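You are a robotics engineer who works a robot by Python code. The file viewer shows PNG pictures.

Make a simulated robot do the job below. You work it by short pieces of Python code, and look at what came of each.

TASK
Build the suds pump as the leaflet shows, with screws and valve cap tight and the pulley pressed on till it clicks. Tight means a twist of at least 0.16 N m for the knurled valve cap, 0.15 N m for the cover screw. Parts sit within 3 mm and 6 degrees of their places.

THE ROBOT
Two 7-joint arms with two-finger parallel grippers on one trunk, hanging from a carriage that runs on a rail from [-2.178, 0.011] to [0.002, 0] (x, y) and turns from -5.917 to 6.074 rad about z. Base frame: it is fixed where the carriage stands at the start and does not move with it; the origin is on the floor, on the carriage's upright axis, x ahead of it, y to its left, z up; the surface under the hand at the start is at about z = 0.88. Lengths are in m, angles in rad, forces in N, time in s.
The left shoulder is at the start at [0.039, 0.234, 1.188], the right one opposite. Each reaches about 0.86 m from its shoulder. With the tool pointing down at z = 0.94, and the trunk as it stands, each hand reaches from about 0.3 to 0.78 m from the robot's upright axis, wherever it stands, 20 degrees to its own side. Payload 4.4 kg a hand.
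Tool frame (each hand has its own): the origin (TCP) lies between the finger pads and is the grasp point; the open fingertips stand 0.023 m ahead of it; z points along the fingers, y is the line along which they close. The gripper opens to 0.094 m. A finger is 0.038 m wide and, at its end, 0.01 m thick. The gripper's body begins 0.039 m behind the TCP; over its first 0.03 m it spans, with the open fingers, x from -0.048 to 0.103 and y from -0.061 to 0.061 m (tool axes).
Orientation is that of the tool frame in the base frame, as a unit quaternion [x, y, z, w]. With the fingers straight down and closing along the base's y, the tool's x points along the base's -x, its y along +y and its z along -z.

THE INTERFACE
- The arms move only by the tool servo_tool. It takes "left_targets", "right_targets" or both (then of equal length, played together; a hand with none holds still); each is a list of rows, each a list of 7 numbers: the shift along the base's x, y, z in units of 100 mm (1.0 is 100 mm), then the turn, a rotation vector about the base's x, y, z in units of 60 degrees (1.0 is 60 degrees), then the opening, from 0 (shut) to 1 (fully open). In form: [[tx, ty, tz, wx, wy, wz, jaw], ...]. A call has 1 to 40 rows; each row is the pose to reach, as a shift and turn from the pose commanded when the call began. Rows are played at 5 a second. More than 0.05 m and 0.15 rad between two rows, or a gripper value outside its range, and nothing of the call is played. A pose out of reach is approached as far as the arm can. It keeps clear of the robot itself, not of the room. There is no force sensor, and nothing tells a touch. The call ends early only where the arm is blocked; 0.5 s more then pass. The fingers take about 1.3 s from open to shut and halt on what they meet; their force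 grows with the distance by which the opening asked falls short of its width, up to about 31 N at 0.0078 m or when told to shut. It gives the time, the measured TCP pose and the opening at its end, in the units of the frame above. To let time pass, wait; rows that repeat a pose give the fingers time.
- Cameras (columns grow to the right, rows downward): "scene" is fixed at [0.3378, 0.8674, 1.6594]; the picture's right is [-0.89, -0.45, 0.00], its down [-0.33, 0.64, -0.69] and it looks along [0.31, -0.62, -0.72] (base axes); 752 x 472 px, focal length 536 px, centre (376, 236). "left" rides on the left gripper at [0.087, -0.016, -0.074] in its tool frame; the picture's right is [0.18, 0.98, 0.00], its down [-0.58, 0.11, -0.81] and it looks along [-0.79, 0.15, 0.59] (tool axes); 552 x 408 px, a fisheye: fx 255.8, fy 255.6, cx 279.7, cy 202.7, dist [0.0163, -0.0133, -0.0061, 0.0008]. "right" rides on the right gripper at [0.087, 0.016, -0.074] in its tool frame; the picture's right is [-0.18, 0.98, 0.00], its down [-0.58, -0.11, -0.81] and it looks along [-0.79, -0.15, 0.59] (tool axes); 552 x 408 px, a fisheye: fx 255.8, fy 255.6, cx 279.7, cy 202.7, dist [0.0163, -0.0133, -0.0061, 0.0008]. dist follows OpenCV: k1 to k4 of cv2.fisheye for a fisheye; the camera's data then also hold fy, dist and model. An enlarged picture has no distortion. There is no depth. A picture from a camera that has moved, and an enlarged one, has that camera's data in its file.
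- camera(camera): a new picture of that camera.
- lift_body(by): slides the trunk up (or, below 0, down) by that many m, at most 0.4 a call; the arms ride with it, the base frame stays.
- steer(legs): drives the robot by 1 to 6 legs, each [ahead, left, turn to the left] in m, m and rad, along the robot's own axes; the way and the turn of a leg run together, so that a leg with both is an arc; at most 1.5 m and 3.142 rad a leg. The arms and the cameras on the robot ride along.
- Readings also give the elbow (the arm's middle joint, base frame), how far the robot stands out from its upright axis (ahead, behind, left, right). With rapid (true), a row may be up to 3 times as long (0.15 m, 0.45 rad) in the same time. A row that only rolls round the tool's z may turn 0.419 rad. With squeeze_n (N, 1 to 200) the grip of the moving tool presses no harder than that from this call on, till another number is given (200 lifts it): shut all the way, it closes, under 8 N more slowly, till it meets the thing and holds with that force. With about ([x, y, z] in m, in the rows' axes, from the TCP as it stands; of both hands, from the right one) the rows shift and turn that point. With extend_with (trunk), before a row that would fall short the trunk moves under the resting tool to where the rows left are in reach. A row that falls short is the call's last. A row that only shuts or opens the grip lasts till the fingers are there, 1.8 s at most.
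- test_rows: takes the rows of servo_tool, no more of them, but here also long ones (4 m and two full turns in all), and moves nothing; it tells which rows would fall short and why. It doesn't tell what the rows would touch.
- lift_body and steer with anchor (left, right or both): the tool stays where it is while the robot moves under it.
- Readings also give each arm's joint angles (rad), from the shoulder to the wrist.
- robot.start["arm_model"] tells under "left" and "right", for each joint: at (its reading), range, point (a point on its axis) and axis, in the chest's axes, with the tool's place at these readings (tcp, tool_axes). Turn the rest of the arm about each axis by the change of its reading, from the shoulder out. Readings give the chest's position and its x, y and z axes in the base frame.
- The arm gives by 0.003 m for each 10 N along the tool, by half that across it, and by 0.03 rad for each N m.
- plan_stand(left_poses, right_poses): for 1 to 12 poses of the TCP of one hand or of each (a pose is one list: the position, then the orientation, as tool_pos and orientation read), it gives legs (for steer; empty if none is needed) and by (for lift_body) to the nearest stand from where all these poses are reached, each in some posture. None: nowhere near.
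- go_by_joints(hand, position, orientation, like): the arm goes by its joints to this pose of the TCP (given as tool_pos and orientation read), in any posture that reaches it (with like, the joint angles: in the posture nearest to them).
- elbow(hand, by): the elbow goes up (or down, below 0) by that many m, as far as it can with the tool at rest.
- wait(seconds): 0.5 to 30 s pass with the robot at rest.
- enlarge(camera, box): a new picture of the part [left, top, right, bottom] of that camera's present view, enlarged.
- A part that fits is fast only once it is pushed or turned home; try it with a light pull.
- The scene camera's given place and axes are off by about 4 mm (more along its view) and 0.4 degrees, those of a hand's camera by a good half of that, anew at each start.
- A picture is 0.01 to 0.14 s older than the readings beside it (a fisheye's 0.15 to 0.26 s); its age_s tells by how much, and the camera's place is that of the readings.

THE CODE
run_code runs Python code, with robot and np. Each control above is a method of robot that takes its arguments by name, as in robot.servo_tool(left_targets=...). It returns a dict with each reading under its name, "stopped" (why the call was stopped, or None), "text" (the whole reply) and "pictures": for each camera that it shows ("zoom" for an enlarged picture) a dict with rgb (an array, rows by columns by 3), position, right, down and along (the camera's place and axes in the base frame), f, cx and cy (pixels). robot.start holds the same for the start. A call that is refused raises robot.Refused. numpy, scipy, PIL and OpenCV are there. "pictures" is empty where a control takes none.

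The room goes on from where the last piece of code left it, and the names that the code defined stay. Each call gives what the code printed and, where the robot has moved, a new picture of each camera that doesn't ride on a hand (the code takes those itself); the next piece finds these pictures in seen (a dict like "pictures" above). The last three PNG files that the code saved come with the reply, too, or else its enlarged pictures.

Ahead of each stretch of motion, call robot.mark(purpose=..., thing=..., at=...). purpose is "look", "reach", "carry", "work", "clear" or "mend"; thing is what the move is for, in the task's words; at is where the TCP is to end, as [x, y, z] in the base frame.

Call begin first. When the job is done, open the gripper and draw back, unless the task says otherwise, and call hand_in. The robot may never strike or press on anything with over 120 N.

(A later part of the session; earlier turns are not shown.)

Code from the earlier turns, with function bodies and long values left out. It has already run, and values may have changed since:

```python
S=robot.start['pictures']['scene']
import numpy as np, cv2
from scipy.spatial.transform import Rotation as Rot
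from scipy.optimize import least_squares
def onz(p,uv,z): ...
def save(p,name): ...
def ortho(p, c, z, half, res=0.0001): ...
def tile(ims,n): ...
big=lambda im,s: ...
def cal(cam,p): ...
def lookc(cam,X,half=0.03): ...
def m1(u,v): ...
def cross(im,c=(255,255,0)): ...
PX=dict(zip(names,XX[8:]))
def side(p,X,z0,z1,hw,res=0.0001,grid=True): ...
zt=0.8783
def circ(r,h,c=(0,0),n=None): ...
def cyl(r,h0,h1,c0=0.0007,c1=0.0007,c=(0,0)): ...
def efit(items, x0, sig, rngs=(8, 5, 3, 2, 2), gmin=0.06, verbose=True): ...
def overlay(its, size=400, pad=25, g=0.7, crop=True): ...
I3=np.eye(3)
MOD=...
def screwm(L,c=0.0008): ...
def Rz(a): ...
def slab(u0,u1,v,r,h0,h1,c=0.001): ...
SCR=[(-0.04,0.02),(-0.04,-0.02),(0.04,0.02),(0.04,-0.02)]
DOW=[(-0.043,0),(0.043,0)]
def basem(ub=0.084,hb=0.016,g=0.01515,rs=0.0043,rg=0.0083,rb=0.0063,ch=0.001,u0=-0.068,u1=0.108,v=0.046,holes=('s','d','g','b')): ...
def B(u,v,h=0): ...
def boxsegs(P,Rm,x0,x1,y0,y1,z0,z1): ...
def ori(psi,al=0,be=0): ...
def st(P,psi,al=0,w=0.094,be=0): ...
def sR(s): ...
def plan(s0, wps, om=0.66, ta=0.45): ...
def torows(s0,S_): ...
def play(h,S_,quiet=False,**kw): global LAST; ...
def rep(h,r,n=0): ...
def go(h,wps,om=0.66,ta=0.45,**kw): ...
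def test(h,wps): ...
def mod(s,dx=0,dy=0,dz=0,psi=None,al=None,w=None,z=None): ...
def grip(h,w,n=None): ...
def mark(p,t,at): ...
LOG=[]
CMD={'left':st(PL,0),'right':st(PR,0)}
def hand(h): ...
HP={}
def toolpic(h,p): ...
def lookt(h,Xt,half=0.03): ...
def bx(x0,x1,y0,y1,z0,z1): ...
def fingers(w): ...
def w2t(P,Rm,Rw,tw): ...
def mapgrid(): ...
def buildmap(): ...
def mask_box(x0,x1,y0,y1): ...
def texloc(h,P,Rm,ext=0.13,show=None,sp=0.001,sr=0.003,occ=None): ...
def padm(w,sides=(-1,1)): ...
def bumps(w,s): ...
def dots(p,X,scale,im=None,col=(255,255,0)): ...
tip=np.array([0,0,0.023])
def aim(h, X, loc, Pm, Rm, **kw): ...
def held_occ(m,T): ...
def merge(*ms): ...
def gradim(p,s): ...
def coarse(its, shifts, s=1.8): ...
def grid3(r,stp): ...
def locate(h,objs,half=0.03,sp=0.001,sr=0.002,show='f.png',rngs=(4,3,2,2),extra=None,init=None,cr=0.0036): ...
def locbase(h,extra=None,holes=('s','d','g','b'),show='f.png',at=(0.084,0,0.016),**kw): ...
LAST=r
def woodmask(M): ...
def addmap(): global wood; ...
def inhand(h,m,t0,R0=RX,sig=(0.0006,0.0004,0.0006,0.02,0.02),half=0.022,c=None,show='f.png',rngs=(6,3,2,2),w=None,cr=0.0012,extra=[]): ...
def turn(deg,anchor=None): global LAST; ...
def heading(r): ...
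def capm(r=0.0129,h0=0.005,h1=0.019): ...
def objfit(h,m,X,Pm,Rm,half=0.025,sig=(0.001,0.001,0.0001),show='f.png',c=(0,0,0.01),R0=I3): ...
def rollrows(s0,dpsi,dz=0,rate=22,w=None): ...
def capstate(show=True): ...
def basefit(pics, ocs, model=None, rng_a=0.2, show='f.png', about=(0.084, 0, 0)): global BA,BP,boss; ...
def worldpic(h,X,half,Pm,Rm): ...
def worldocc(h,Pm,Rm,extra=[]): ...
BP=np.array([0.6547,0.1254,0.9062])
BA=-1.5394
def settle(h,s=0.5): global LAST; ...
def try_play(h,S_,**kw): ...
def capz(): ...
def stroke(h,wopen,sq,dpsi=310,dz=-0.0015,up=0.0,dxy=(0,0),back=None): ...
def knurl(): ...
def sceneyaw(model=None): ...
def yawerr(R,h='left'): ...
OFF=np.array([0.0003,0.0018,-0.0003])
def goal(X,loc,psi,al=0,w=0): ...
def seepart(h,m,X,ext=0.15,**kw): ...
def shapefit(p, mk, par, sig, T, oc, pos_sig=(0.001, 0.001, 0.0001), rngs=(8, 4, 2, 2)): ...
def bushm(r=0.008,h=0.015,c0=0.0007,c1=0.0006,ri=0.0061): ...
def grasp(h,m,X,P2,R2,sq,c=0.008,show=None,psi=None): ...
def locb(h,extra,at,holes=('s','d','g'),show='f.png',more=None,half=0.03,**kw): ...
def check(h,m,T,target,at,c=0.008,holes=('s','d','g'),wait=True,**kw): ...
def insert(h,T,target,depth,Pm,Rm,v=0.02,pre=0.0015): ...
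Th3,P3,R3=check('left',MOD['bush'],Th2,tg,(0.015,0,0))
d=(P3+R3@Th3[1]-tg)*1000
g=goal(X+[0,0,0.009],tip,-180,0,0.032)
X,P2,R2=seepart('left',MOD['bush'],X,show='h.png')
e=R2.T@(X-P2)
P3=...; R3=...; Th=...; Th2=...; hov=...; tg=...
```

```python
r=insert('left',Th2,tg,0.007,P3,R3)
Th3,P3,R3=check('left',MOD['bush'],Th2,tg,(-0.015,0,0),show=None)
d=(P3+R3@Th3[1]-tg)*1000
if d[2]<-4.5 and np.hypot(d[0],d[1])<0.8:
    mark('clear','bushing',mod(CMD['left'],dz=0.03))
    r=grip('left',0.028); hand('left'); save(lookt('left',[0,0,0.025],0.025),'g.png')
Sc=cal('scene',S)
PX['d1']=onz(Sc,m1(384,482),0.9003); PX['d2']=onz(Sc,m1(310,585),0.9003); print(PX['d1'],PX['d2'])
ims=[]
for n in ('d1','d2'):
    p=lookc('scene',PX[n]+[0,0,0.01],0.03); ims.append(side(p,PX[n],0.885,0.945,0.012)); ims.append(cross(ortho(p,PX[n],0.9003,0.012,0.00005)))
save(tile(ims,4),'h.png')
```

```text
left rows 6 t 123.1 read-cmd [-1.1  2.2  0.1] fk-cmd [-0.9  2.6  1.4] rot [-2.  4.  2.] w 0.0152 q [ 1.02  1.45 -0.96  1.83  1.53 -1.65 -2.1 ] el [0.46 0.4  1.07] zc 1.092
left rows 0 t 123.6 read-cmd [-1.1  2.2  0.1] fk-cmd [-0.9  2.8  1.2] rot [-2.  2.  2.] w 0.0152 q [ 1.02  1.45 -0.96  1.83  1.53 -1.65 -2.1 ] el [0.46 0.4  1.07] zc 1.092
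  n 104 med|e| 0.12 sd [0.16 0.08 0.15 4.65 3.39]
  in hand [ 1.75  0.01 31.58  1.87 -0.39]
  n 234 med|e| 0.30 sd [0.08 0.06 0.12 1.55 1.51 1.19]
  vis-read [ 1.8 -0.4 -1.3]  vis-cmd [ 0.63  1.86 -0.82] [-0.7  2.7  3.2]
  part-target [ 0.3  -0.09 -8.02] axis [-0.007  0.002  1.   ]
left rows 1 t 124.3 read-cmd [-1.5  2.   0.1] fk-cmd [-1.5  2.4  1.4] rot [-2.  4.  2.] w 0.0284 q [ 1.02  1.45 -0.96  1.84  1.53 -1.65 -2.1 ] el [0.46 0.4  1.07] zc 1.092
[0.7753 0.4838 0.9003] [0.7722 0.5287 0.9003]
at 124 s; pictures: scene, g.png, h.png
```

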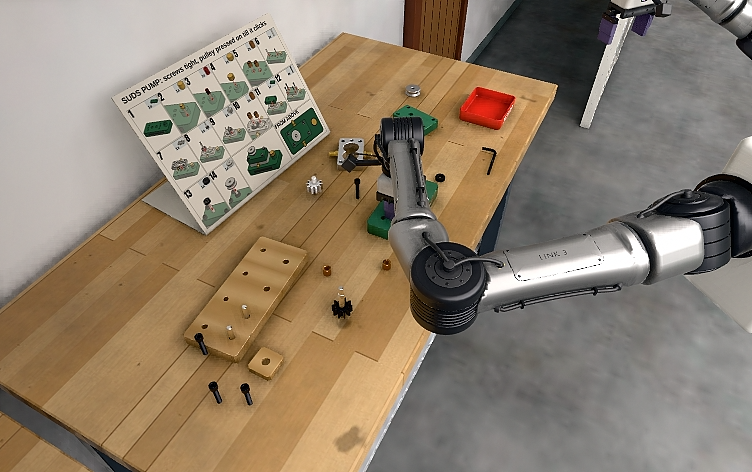

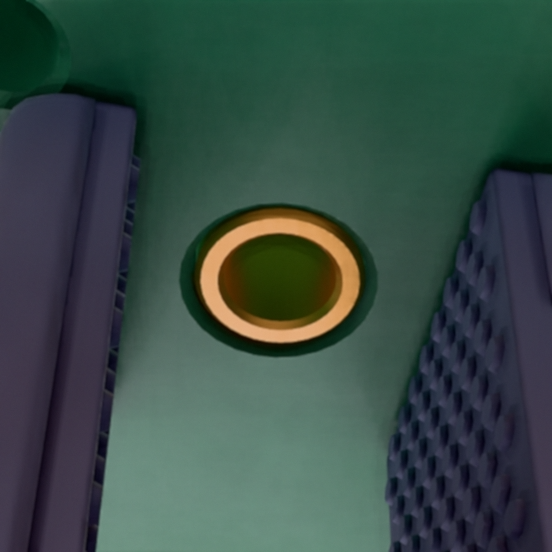

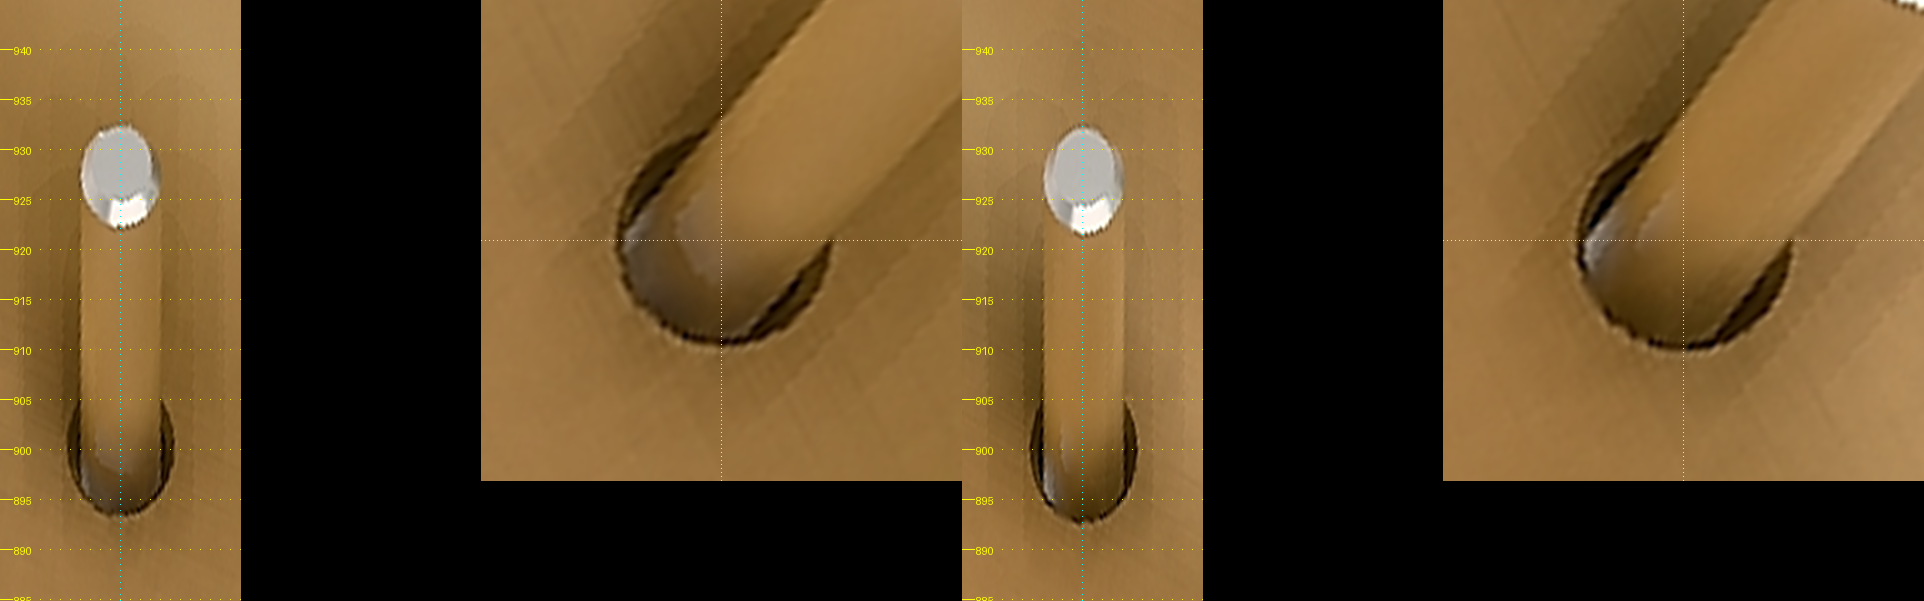

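```python
def dowm(L=0.04,r=0.00393): return dict(hulls=[cyl(r,-L,0,0.0008,0.0008)],curves=[])   # origin at the top face
DT=0.928
RACK=dict(holes=[(PX[n][:2],r_,0.9003,0.0006) for n,r_ in (('rack1',0.0047),('rack3',0.0047),('rack5',0.0047),('rack2',0.0057),('rack4',0.0057))])
X=np.r_[PX['d1'][:2],DT]
g=goal(X+[0,0,-0.013],tip,-178,-15,0.026)
mark('reach','dowel pin',g)
wps=[(mod(CMD['left'],z=0.985),0.12,0.04),(mod(g,z=0.995),0.22,0.03),(mod(g,dz=0.02),0.1,0.005),(g,0.05)]
t=test('left',wps)
r=go('left',wps); settle('left')
P,Rm=hand('left'); P2,R2=texloc('left',P,Rm,ext=0.2)
P3,R3=locate('left',[(RACK,I3,np.zeros(3),[0.815,0.42,0.90],0.07),(MOD['bush'],I3,PX['b1'],PX['b1'],0.04),(screwm(0.044,0.0015),I3,PX['s2'],PX['s2']+[0,0,0.025],0.05),(screwm(0.044,0.0015),I3,PX['s1'],PX['s1']+[0,0,0.025],0.04)],init=(P2,R2),cr=0.002)
X=objfit('left',dowm(0.026),X,P3,R3,c=(0,0,-0.01),show='g.png'); print(R3.T@(X-P3)*1000)
```

```text
test 16 left hand would fall short: row 11, 12, 13, 14, 15, 16 (row 11: joint 7 at its end (1 is at the shoulder); short by 0.004 m and 0.0 rad; another posture of the arm reaches the last pose; with extend_with the robot looks for a place from which the rows are in reach)
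left rows 16 t 127.1 read-cmd [ -9.4 -14.4  53.8] fk-cmd [ -9.1 -13.   54.9] rot [-1.7 13.1  7.3] w 0.0268 q [ 1.07  1.72 -1.01  1.11  1.58 -1.41 -3.01] el [0.4  0.47 1.12] zc 1.091
left rows 0 t 127.6 read-cmd [ -9.4 -14.5  53.9] fk-cmd [ -8.6 -13.5  55.2] rot [-2.  13.1  9.2] w 0.0268 q [ 1.07  1.72 -1.01  1.11  1.58 -1.41 -3.01] el [0.4  0.47 1.12] zc 1.091
  tex n 93 med 0.05 d [ 1.7  0.3 -1.1  2.2  0.9 -1. ] sd [0.2 0.1 0.1 0.8 1.4 0.4] tex-cmd [ -7.64 -13.61  53.25] [-0.4 13.4  8.9]
  n 268 med|e| 0.27 sd [0.1  0.12 0.07 0.75 1.04 0.29]
  vis-read [ 1.9  0.3 -1.1]  vis-cmd [ -7.46 -13.55  53.27] [ 0.5 13.2  8.3]
  n 51 med|e| 0.29 sd [0.05 0.04 0.1 ]
  obj [0.7752 0.4834 0.928 ] moved [-0.16 -0.41  0.01]
[ -1.6954 -14.4794  64.3552]
at 128 s; pictures: scene, f.png, g.png
```

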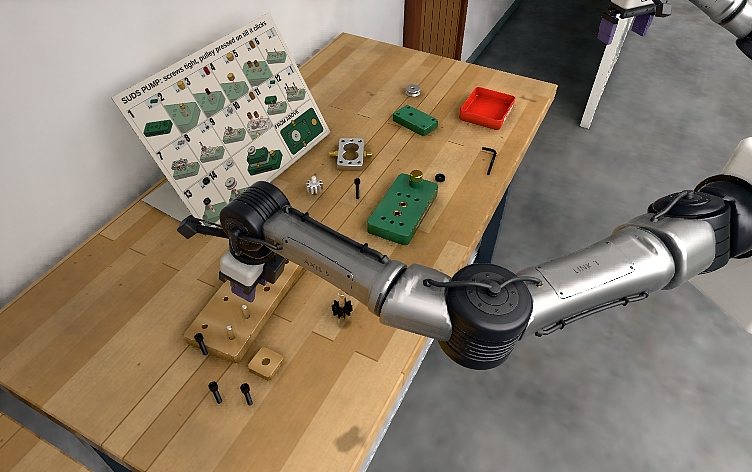

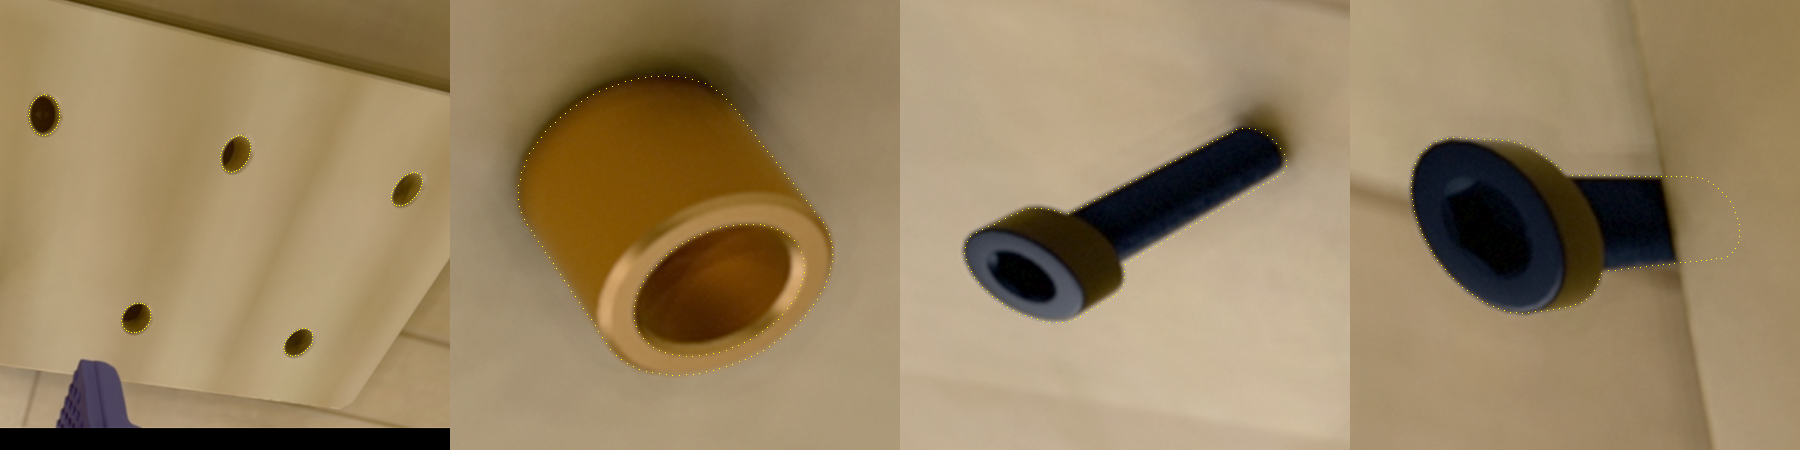

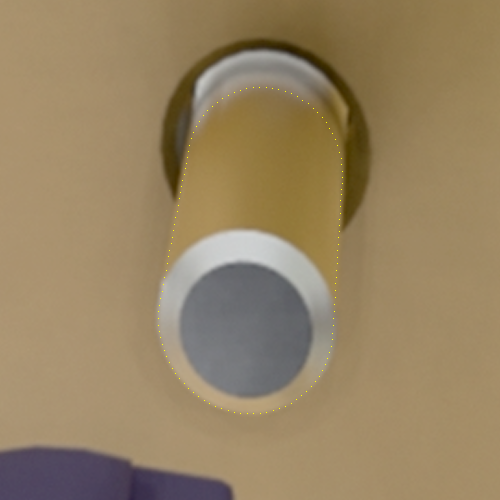

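```python
print(LOG[-1][2]['text'])
S_=plan(LOG[-2][1],wps); print(S_[9:])
print(LAST['text'])
```

```text
clock: 127.1
left_tool_pos: [0.7597, 0.4674, 0.9913]
left_orientation: [0.992, 0.021, 0.124, -0.002]
left_gripper_width: 0.0268
left_joint angles: [1.072, 1.719, -1.012, 1.108, 1.576, -1.414, -3.014]
left_elbow: [0.3952, 0.4651, 1.1199]
left hand out of reach, approached as far as the arm can: row 12 (row 12: joint 7 at its end (1 is at the shoulder); short by 0.025 m and 0.017 rad)
right_tool_pos: [0.3699, -0.4993, 1.0932]
right_orientation: [0.33, 0.944, 0.0, 0.0]
right_gripper_width: 0.094
right_joint angles: [1.616, 0.44, -1.152, 1.33, 1.503, -2.007, 0.885]
right_elbow: [0.0734, -0.5316, 1.1198]
left joints allow a turn about the tool's z of: [0.0, -5.934]
trunk travel left (down, up): [-0.229, 0.541]
robot x, y, heading: [-0.0027, 0.0008, -0.669]
stands out: [0.657, 0.094, 0.923, 0.451]
chest position: [-0.0015, 0.0001, 1.0911]
chest axes: [[0.783, -0.622, 0.0001], [0.622, 0.783, -0.0002], [0.0001, 0.0002, 1.0]]
[[   0.7511    0.4289    0.9935 -178.3082  -12.6884    0.        0.0263]
 [   0.7644    0.4679    0.9929 -178.0807  -14.3947    0.        0.0261]
 [   0.7691    0.4818    0.9745 -178.      -15.        0.        0.026 ]
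 [   0.7691    0.4818    0.9563 -178.      -15.        0.        0.026 ]
 [   0.7691    0.4818    0.9462 -178.      -15.        0.        0.026 ]
 [   0.7691    0.4818    0.9397 -178.      -15.        0.        0.026 ]
 [   0.7691    0.4818    0.9375 -178.      -15.        0.        0.026 ]]
clock: 127.6
left_tool_pos: [0.7597, 0.4673, 0.9914]
left_orientation: [0.992, 0.022, 0.124, -0.002]
left_gripper_width: 0.0268
left_joint angles: [1.072, 1.719, -1.012, 1.11, 1.576, -1.412, -3.011]
left_elbow: [0.3952, 0.4651, 1.1199]
right_tool_pos: [0.37, -0.4991, 1.0932]
right_orientation: [0.33, 0.944, 0.0, 0.0]
right_gripper_width: 0.094
right_joint angles: [1.616, 0.44, -1.152, 1.33, 1.503, -2.007, 0.885]
right_elbow: [0.0734, -0.5316, 1.1198]
trunk travel left (down, up): [-0.229, 0.541]
robot x, y, heading: [-0.0027, 0.0008, -0.669]
stands out: [0.657, 0.094, 0.923, 0.451]
chest position: [-0.0014, 0.0003, 1.0911]
chest axes: [[0.783, -0.622, 0.0], [0.622, 0.783, 0.0], [0.0, 0.0, 1.0]]
at 128 s; pictures: none, as the robot has not moved
```

```python
def sync(h,P,Rm,off=None):
    s=CMD[h].copy()
    so=least_squares(lambda a:Rot.from_matrix(ori(*a)@Rm.T).as_rotvec(),s[3:6]); s[3:6]=so.x; s[:3]=P-(OFF if off is None else off); CMD[h]=s; print('sync',s)
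def go(h,wps,om=0.66,ta=0.45,**kw):
    S_=plan(CMD[h],wps,om,ta); T_=S_[np.unique(np.linspace(0,len(S_)-1,min(40,len(S_))).round().astype(int))]
    t=robot.test_rows(**{h+'_targets':torows(CMD[h],T_)})['text']
    if 'every row' not in t: raise RuntimeError(t)
    r=play(h,S_,**kw)
    if 'out of reach' in r['text'] or r['stopped']: raise RuntimeError(r['text'])
    return r
sync('left',P3,Rot.from_rotvec([0,-0.002,-0.003]).as_matrix()@R3)
def dowm(L=0.04,r=0.00395): return dict(hulls=[cyl(r,-L,0,0.001,0.001)],curves=[circ(0.00297,0)])
X=objfit('left',dowm(0.026),X,P3,R3,c=(0,0,-0.01),show=None); PX['d1']=X
X2=objfit('left',dowm(0.026),np.r_[PX['d2'][:2],DT],P3,R3,c=(0,0,-0.01),show='h.png'); PX['d2']=X2
g=goal(X+[0,0,-0.013],tip,-158,-15,0.026)
r=go('left',[(mod(g,dz=0.025),0.08,0.015),(g,0.05)]); settle('left')
def seerack(X):
    P,Rm=hand('left'); P2,R2=texloc('left',P,Rm,ext=0.2)
    P3,R3=locate('left',[(RACK,I3,np.zeros(3),[0.815,0.42,0.90],0.07),(MOD['bush'],I3,PX['b1'],PX['b1'],0.04),(screwm(0.044,0.0015),I3,PX['s2'],PX['s2']+[0,0,0.025],0.05)],init=(P2,R2),cr=0.002)
    X=objfit('left',dowm(0.026),X,P3,R3,c=(0,0,-0.01),show='g.png'); print(R3.T@(X-P3)*1000); return X,P3,R3
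X,P3,R3=seerack(X)
```

```text
sync [   0.7613    0.4664    0.9911 -177.7087  -14.3618   -0.0577    0.026 ]
  n 75 med|e| 0.38 sd [0.04 0.03 0.1 ]
  obj [0.7752 0.4833 0.928 ] moved [-0.01 -0.06  0.01]
  n 80 med|e| 0.19 sd [0.05 0.04 0.1 ]
  obj [0.7717 0.5286 0.928 ] moved [-0.45 -0.1   0.01]
left rows 8 t 129.5 read-cmd [1.  1.9 1.5] fk-cmd [0.8 2.1 2.6] rot [-0.4  2.1  1.8] w 0.0268 q [ 1.    1.69 -1.1   1.07  1.56 -1.28 -2.67] el [0.4  0.46 1.11] zc 1.091
left rows 0 t 130.0 read-cmd [1.  1.9 1.6] fk-cmd [0.8 2.1 2.6] rot [-0.4  2.1  1.8] w 0.0268 q [ 1.    1.69 -1.1   1.07  1.56 -1.28 -2.67] el [0.4  0.46 1.11] zc 1.091
  tex n 48 med 0.04 d [ 1.7 -0.1 -1.1 -0.3  0.8 -0. ] sd [0.2 0.3 0.2 1.5 2.4 0.4] tex-cmd [2.47 1.82 0.81] [-0.6  2.5  1.7]
  n 85 med|e| 0.34 sd [0.15 0.2  0.15 1.43 1.87 0.8 ]
  vis-read [ 1.8 -0.  -1.1]  vis-cmd [2.5  1.92 0.84] [0.4 2.1 1.5]
  n 101 med|e| 0.43 sd [0.05 0.04 0.1 ]
  obj [0.7753 0.4832 0.9281] moved [ 0.19 -0.05  0.03]
[ 1.233  -0.5758 11.0143]
at 130 s; pictures: scene, h.png, f.png, g.png
```

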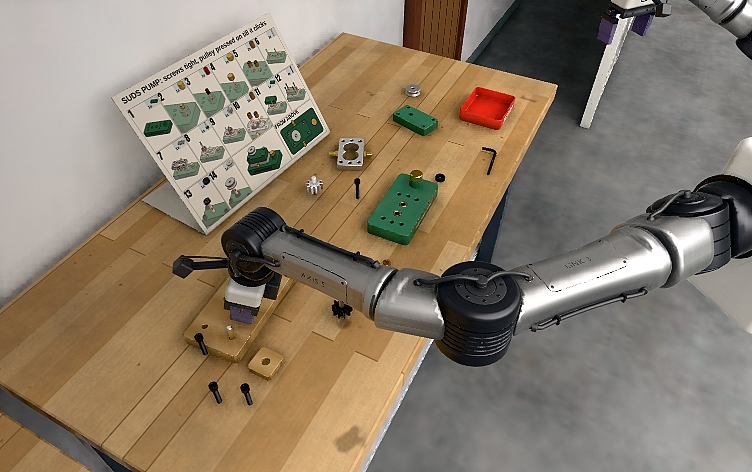

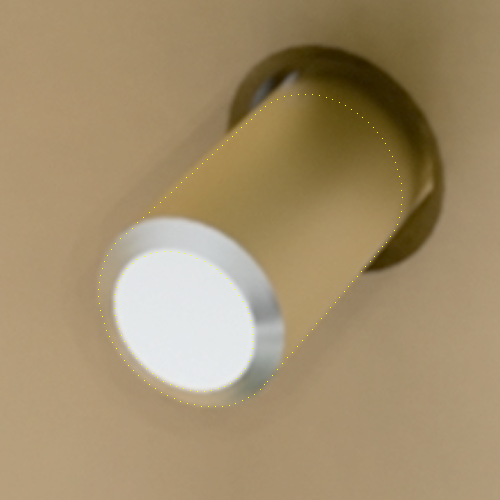

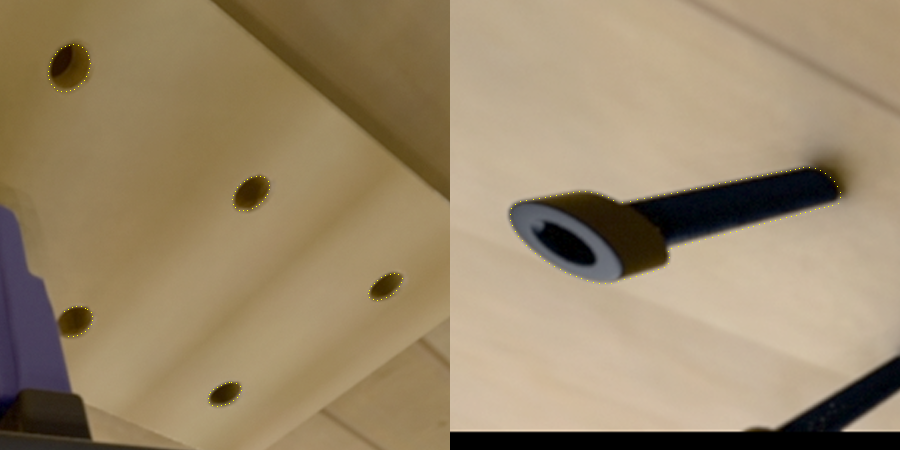

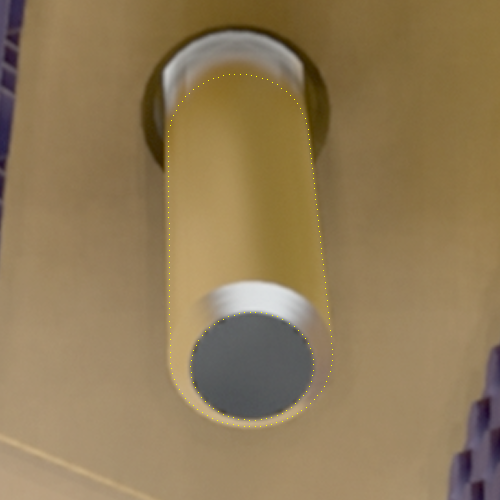

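```python
Th=grasp('left',dowm(0.02),X,P3,R3,15,c=-0.01,show='h.png')
tg=B(0.043,0,0)
OFF=np.array([0.0015,0.0018,0.0003])
hov=goal(tg+[0,0,0.054],Th[1],-178,-15)
mark('carry','dowel pin',mod(hov,dz=-0.025))
r=go('left',[(mod(CMD['left'],dz=0.035),0.06,0.005),(mod(CMD['left'],dz=0.075),0.12,0.03),(mod(hov,dz=0.035),0.22,0.025),(hov,0.06)])
settle('left'); hand('left')
Th2=inhand('left',dowm(0.025),Th[1],Th[0],sig=(0.0003,0.0004,0.0003,0.01,0.01),c=Th[1]+Th[0]@[0,0,-0.02],show=None)
p=lookt('left',Th[1]+Th[0]@[0,0,-0.022],0.025)
x,im=shapefit(p,lambda L:dowm(L),[0.04],[0.01],Th2,fingers(0.0075),pos_sig=(0.0001,0.0001,0.0001),rngs=(25,12,6,3,2)); save(im,'g.png')
P3,R3=locb('left',held_occ(dowm(x[3]),Th2),(0.043,0,0),holes=('s','d'))
```

```text
left rows 1 t 131.6 read-cmd [1.  1.8 1.6] fk-cmd [0.8 2.1 2.6] rot [-0.4  2.1  1.8] w 0.0065 q [ 1.    1.69 -1.1   1.07  1.56 -1.28 -2.67] el [0.4  0.46 1.11] zc 1.091
  n 6 med|e| 0.12 sd [0.21 0.21 0.23 9.17 7.45]
  in hand [ 2.38  1.19 11.96 -0.78 -1.03]
left rows 18 t 135.5 read-cmd [2.6 3.3 2.6] fk-cmd [2.1 2.1 2.9] rot [4.7 1.  6.1] w 0.0065 q [ 1.14  1.35 -0.96  1.96  1.3  -1.71 -1.89] el [0.48 0.37 1.06] zc 1.090
left rows 0 t 136.0 read-cmd [2.6 3.4 2.7] fk-cmd [2.1 2.4 2.8] rot [4.7 1.  6.1] w 0.0065 q [ 1.14  1.35 -0.96  1.96  1.3  -1.71 -1.89] el [0.48 0.37 1.06] zc 1.090
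  n 16 med|e| 0.05 sd [0.21 0.17 0.22 7.79 6.24]
  in hand [ 1.29  0.19 11.09 -1.03  0.98]
  shape [-0.01 -0.06 -0.02 42.57] sd [0.06 0.03 0.09 0.17] med 0.08
  n 297 med|e| 0.15 sd [0.14 0.14 0.15 1.68 1.78 0.8 ]
  vis-read [ 1.2 -0.  -1.4]  vis-cmd [3.37 2.54 0.68] [0.9 2.4 9.2]
at 136 s; pictures: scene, h.png, g.png, f.png
```

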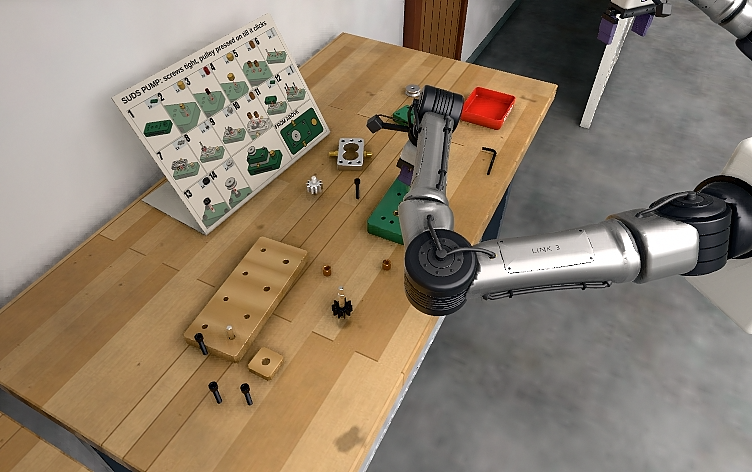

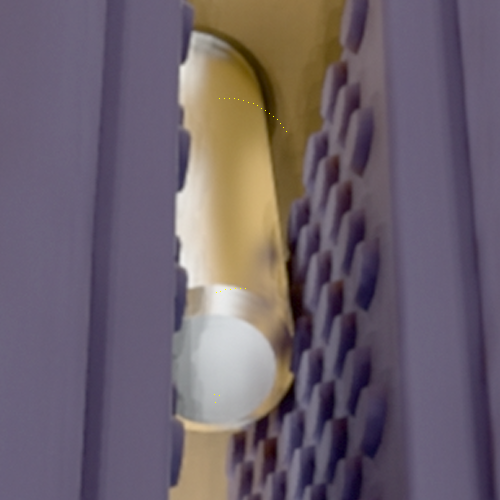

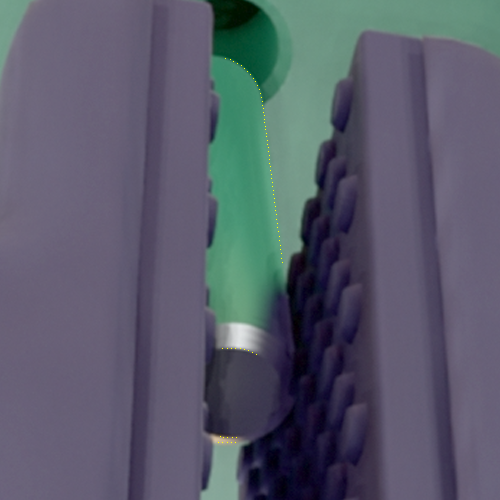

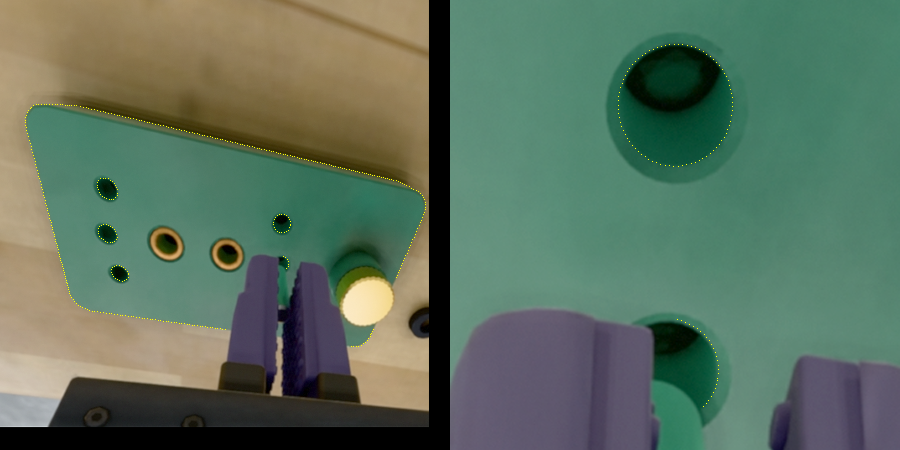

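```python
def fingers(w):
    o=[]; w=w+0.0006
    for s in(-1,1):
        o.append(bx(-0.0192,0.0192,s*(w/2),s*(w/2+0.0108),-0.03,0.0234)); o.append(bx(-0.0195,0.0195,s*(w/2+0.002),s*(w/2+0.0148),-0.04,0.006))
    o.append(bx(-0.028,0.0285,-0.042,0.042,-0.058,-0.0385)); return o
DL=0.0423
MOD['dowel']=dict(hulls=[cyl(0.00395,0,DL,0.001,0.001)],curves=[circ(0.00297,DL)])
Th=(Th2[0],Th2[1]-Th2[0]@[0,0,DL])
Th2,P3,R3=check('left',MOD['dowel'],Th,tg,(0.043,0,0),c=0.021,holes=('s','d'),wait=False,show=None)
r=insert('left',Th2,tg,0.012,P3,R3,pre=0.002)
Th3,P3,R3=check('left',MOD['dowel'],Th2,tg,(0.043,0,0),c=0.021,holes=('s','d'))
```

```text
n 52 med|e| 0.11 sd [0.18 0.06 0.24 2.82 2.29]
  in hand [-9.49  0.03 52.04 -2.03  1.92]
  n 296 med|e| 0.16 sd [0.14 0.14 0.15 1.72 1.78 0.8 ]
  vis-read [ 1.2  0.  -1.4]  vis-cmd [3.39 2.56 0.67] [0.8 2.6 9.1]
  part-target [ 0.61  1.97 12.57] axis [-0.001 -0.004  1.   ]
left rows 9 t 138.2 read-cmd [1.8 2.8 2.3] fk-cmd [1.5 2.1 2.7] rot [ 6.4 -0.9  8.3] w 0.0065 q [ 1.09  1.35 -0.98  1.98  1.27 -1.66 -1.87] el [0.48 0.38 1.06] zc 1.090
left rows 0 t 138.7 read-cmd [1.8 2.8 2.2] fk-cmd [1.4 2.1 2.6] rot [ 6.4 -0.9  8.3] w 0.0065 q [ 1.09  1.35 -0.98  1.98  1.27 -1.66 -1.87] el [0.48 0.38 1.06] zc 1.090
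  n 39 med|e| 0.09 sd [0.26 0.1  0.25 4.19 5.79]
  in hand [-9.59  0.11 51.96  0.23 -2.65]
  n 267 med|e| 0.16 sd [0.1  0.1  0.16 1.74 1.81 0.88]
  vis-read [ 1.5 -0.  -1.3]  vis-cmd [2.87 2.24 0.61] [1.4 0.7 9.6]
  part-target [ -0.52  -0.38 -11.99] axis [-0.    -0.004  1.   ]
at 139 s; pictures: scene, g.png, f.png
```

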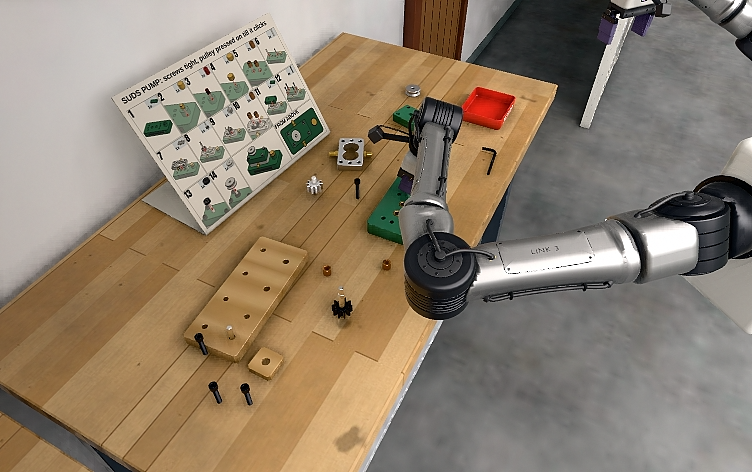

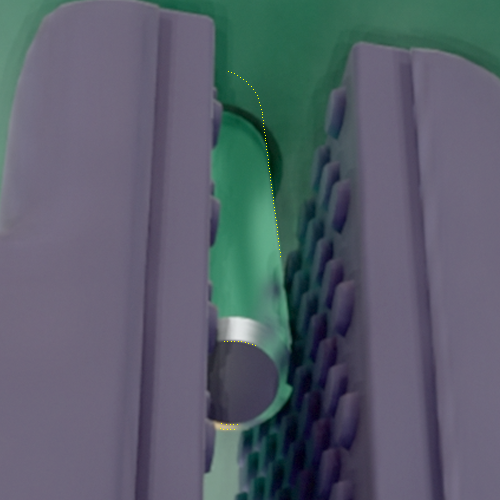

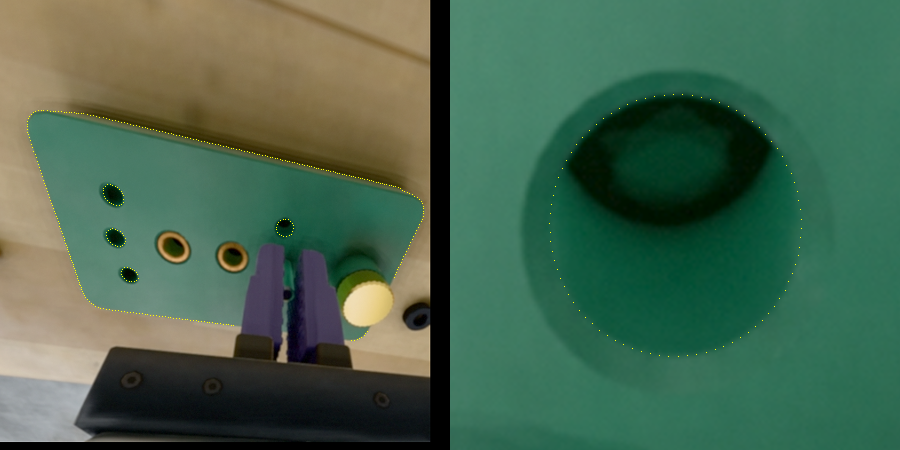

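```python
def zfit(h,m,Xw,Pm,Rm,zr,c,show='g.png',half=0.025,R0=I3,sxy=0.00015,extra=[]):
    p=lookt(h,Rm.T@(np.asarray(Xw)+c-Pm),half); oc=fingers(LAST[h+'_gripper_width'])+extra
    it=lambda x:[(p,m,w2t(Pm,Rm,R0,Xw+x),oc)]
    zs=np.arange(zr[0],zr[1],0.0002); sc=coarse(it(np.zeros(3)),np.outer(zs,[0,0,1])@Rm)
    x=efit(it,[0,0,zs[sc.argmax()]],[sxy,sxy,0.002],rngs=(4,3,2)); print('  seat offset',np.round(x*1000,2))
    if show: save(overlay(it(x),500,80),show)
    return x
mark('clear','dowel pin',mod(CMD['left'],dz=0.03))
r=grip('left',0.018); settle('left'); hand('left')
P3,R3=locb('left',None,(0.043,0,0),holes=('s',),show=None)
x=zfit('left',dowm(0.018),tg+[0,0,0.025],P3,R3,(-0.008,0.007),(0,0,-0.005))
```

```text
left rows 1 t 139.6 read-cmd [1.6 2.4 2.1] fk-cmd [1.  1.9 2.4] rot [ 5.8 -1.  -1.9] w 0.0180 q [ 1.09  1.35 -0.98  1.98  1.27 -1.66 -1.88] el [0.48 0.38 1.06] zc 1.090
left rows 0 t 140.1 read-cmd [1.6 2.4 2.1] fk-cmd [1.1 1.7 2.5] rot [ 5.8 -1.  -1.9] w 0.0180 q [ 1.09  1.35 -0.98  1.98  1.27 -1.66 -1.88] el [0.48 0.38 1.06] zc 1.090
  n 260 med|e| 0.14 sd [0.09 0.1  0.15 1.71 1.73 0.86]
  vis-read [ 1.2 -0.6 -1.6]  vis-cmd [2.67 1.58 0.28] [ 4.7 -0.6  0.3]
  n 95 med|e| 0.42 sd [0.13 0.04 0.25]
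  seat offset [ 0.12 -0.06  1.39]
at 140 s; pictures: scene, g.png
```

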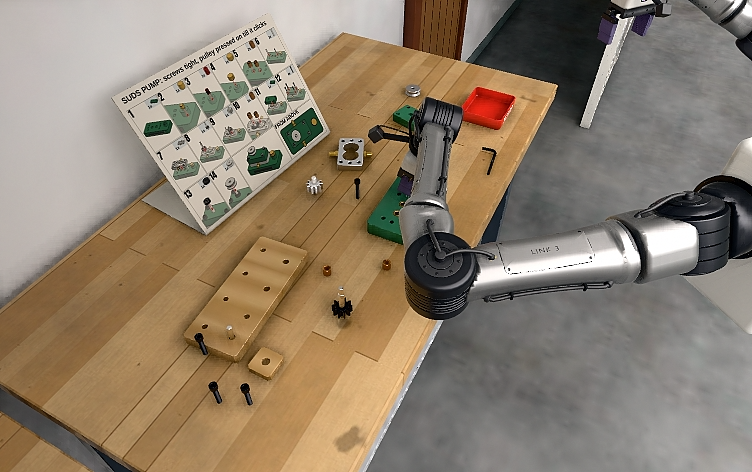

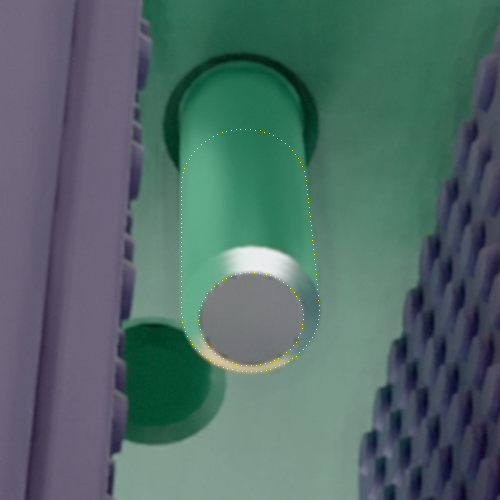

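```python
X=PX['d2'].copy()
OFF=np.array([0.0024,0.0019,0.0006])
g=goal(X+[0,0,-0.013],tip,-155,-15,0.026)
mark('reach','dowel pin',g)
r=go('left',[(mod(CMD['left'],dz=0.02),0.08,0.004),(mod(CMD['left'],z=1.0),0.12,0.025),(mod(g,z=1.0),0.22,0.03),(mod(g,dz=0.02),0.1,0.005),(g,0.05)]); settle('left')
X,P3,R3=seerack(X)
e=R3.T@(X-P3)
if abs(e[1])<0.0013 and abs(e[2]-0.0105)<0.003:
    r=grip('left',0,15); hand('left'); R0_=R3.T@Rz(np.radians(CMD['left'][3])); t0=e.copy(); t0[1]=0.0001
    Th=(R0_,t0-R0_@[0,0,DL])
    tg=B(-0.043,0,0)
    OFF=np.array([0.0028,0.0022,0.0006])
    hov=goal(tg+[0,0,0.006],Th[1],-178,-15)
    mark('carry','dowel pin',mod(hov,dz=-0.02))
    r=go('left',[(mod(CMD['left'],dz=0.022),0.06,0.004),(mod(CMD['left'],dz=0.075),0.12,0.03),(mod(hov,z=1.0),0.22,0.025),(hov,0.06)])
    Th2,P3,R3=check('left',MOD['dowel'],Th,tg,(-0.043,0,0),c=0.021,holes=('s','d'))
```

```text
left rows 19 t 144.4 read-cmd [1.4 1.8 3.1] fk-cmd [0.8 1.1 3. ] rot [2.4 3.5 3.2] w 0.0256 q [ 0.96  1.69 -1.08  0.94  1.6  -1.27 -2.75] el [0.4  0.46 1.11] zc 1.090
left rows 0 t 144.9 read-cmd [1.4 1.8 3.1] fk-cmd [0.7 1.8 3.1] rot [2.4 3.5 3.2] w 0.0256 q [ 0.96  1.69 -1.08  0.94  1.6  -1.27 -2.75] el [0.4  0.46 1.11] zc 1.090
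  tex n 116 med 0.04 d [ 1.8  0.6 -1.6 -1.1  0.1  1.6] sd [0.1 0.1 0.1 1.  1.3 0.3] tex-cmd [2.55 2.2  1.46] [1.4 3.4 5.9]
  n 75 med|e| 0.43 sd [0.19 0.2  0.17 1.4  1.89 1.03]
  vis-read [ 1.9  0.7 -1.2]  vis-cmd [2.59 2.28 1.78] [1.1 3.  5.6]
  n 95 med|e| 0.45 sd [0.05 0.04 0.1 ]
  obj [0.772  0.5284 0.928 ] moved [ 0.23 -0.13  0.03]
[ 2.9143  0.5302 11.4923]
left rows 1 t 146.2 read-cmd [1.4 1.8 2.9] fk-cmd [0.7 1.8 3.1] rot [2.4 3.5 3.2] w 0.0068 q [ 0.96  1.69 -1.08  0.94  1.6  -1.27 -2.75] el [0.4  0.46 1.11] zc 1.090
left rows 17 t 150.0 read-cmd [0.5 1.1 2.2] fk-cmd [1.1 0.6 0.8] rot [0.9 5.2 3.5] w 0.0068 q [ 1.    1.6  -0.93  2.01  1.38 -1.52 -2.01] el [0.43 0.43 1.1 ] zc 1.092
left rows 0 t 150.5 read-cmd [0.4 1.2 2.4] fk-cmd [1.2 0.8 1.9] rot [0.9 5.2 3.5] w 0.0068 q [ 1.    1.6  -0.93  2.01  1.38 -1.53 -2.01] el [0.43 0.43 1.1 ] zc 1.092
  n 48 med|e| 0.17 sd [0.18 0.06 0.24 3.07 2.35]
  in hand [-7.82  0.27 52.35 -2.16  4.35]
  n 340 med|e| 0.08 sd [0.15 0.11 0.17 1.69 2.21 0.59]
  vis-read [ 1.3 -0.3 -1.5]  vis-cmd [1.68 0.62 0.12] [0.3 6.9 6.8]
  part-target [-1.37 -1.6   5.54] axis [ 0. -0.  1.]
at 151 s; pictures: scene, g.png, f.png
```

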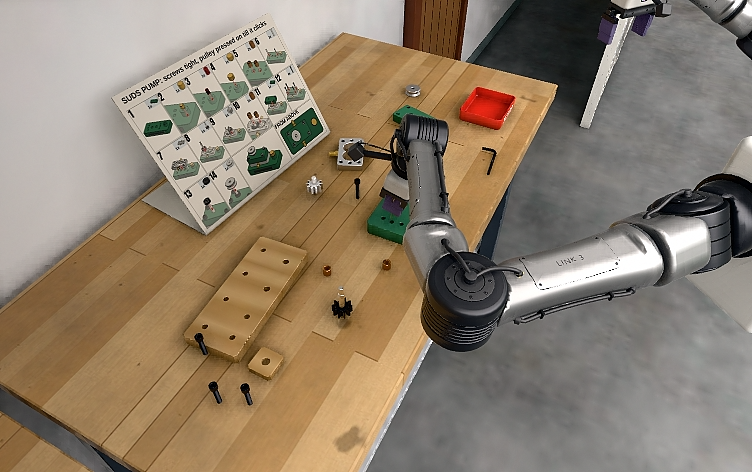

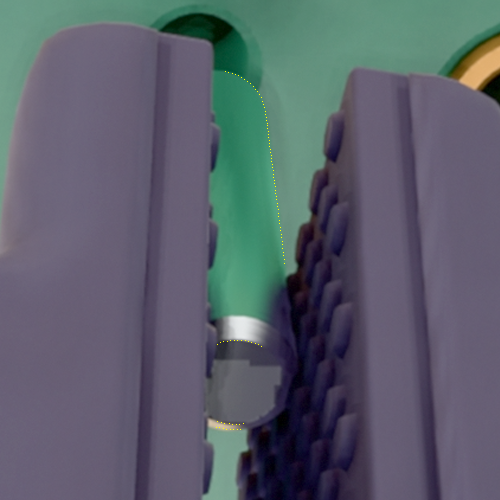

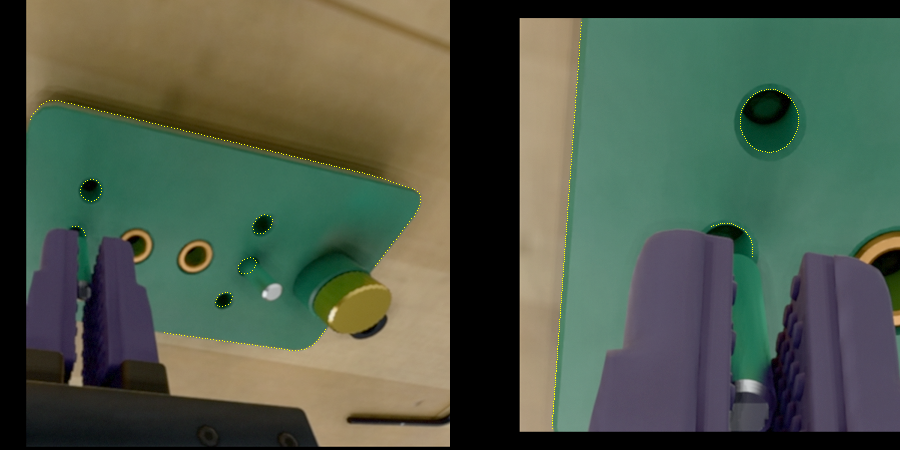

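```python
r=insert('left',Th2,tg,0.013,P3,R3,pre=0.002)
Th3,P3,R3=check('left',MOD['dowel'],Th2,tg,(-0.043,0,0),c=0.021,holes=('s','d'),show=None)
d=(P3+R3@Th3[1]-tg)*1000
if d[2]<-10 and np.hypot(d[0],d[1])<1.0:
    mark('clear','dowel pin',mod(CMD['left'],dz=0.03))
    r=grip('left',0.022); settle('left'); hand('left')
    P3,R3=locb('left',None,(-0.043,0,0),holes=('s',),show=None)
    x=zfit('left',dowm(0.018),tg+[0,0,0.025],P3,R3,(-0.008,0.007),(0,0,-0.005))
def housem(h=0.017,rs=0.0045,rd=0.0043,ch=0.001,L=0.052,W=0.029,rc=0.005,rg=0.0186,body=True):
    t=np.linspace(-1,1,60)*(np.pi-np.arccos(0.01515/(rg+ch))-0.05)
    arcs=[np.stack([s*(0.01515+(rg+ch)*np.cos(t)),(rg+ch)*np.sin(t),np.full(60,h)],-1) for s in(-1,1)]
    return dict(hulls=[slab(-L,L,W,rc,0,h,0.0007)] if body else [],holes=[(c,rs,h,ch) for c in SCR]+[(c,rd,h,ch) for c in DOW],lines=arcs)
HX=np.array([0.8440,-0.0090,zt]);HA=np.radians(-64.2)
p=lookc('scene',HX+[0,0,0.01],0.05)
m=housem(); it=lambda x:[(p,m,(Rz(x[3]),x[:3]),())]
sh=grid3(0.004,0.0005); sh=sh[np.abs(sh[:,2])<1e-9]; HX=HX+sh[coarse(it(np.r_[HX,HA]),sh).argmax()]
x=efit(it,np.r_[HX,HA],[0.002,0.002,0.0001,0.03]); HX=x[:3];HA=x[3]; print(HX,np.degrees(HA))
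save(overlay(it(x),900,70),'h.png')
```

```text
left rows 8 t 152.4 read-cmd [1.3 1.3 1.7] fk-cmd [1.6 0.2 1. ] rot [2.6 7.2 5.8] w 0.0068 q [ 0.97  1.6  -0.96  2.01  1.36 -1.47 -2.01] el [0.43 0.44 1.1 ] zc 1.092
left rows 0 t 152.9 read-cmd [1.3 1.1 1.9] fk-cmd [1.7 0.3 1.8] rot [4.8 7.2 4.1] w 0.0068 q [ 0.97  1.6  -0.95  2.01  1.36 -1.48 -2.01] el [0.43 0.44 1.1 ] zc 1.092
  n 38 med|e| 0.09 sd [0.25 0.1  0.27 3.54 5.53]
  in hand [-7.8   0.   52.38 -4.13 -2.3 ]
  n 306 med|e| 0.09 sd [0.13 0.09 0.2  1.82 2.54 0.69]
  vis-read [ 1.2 -0.4 -1.5]  vis-cmd [2.13 0.27 0.2 ] [1.  6.6 7. ]
  part-target [  0.48  -0.04 -12.94] axis [ 0.002 -0.005  1.   ]
left rows 1 t 153.9 read-cmd [1.3 1.1 1.9] fk-cmd [1.7 0.3 1.9] rot [4.8 7.2 4.1] w 0.0219 q [ 0.97  1.6  -0.95  2.01  1.36 -1.48 -2.01] el [0.43 0.44 1.1 ] zc 1.092
left rows 0 t 154.4 read-cmd [1.3 1.1 1.9] fk-cmd [1.7 0.3 1.9] rot [4.8 7.2 4.1] w 0.0219 q [ 0.97  1.6  -0.95  2.01  1.36 -1.48 -2.01] el [0.43 0.44 1.1 ] zc 1.092
  n 250 med|e| 0.15 sd [0.1  0.07 0.13 1.7  2.03 1.03]
  vis-read [ 1.1 -0.4 -1.7]  vis-cmd [2.   0.23 0.07] [0.4 4.8 6.1]
  n 81 med|e| 0.27 sd [0.13 0.04 0.25]
  seat offset [0.05 0.   1.47]
  n 219 med|e| 0.45 sd [0.11 0.16 0.1  2.19]
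[ 0.8443 -0.0095  0.8783] -64.02678931861233
at 154 s; pictures: scene, g.png, h.png
```

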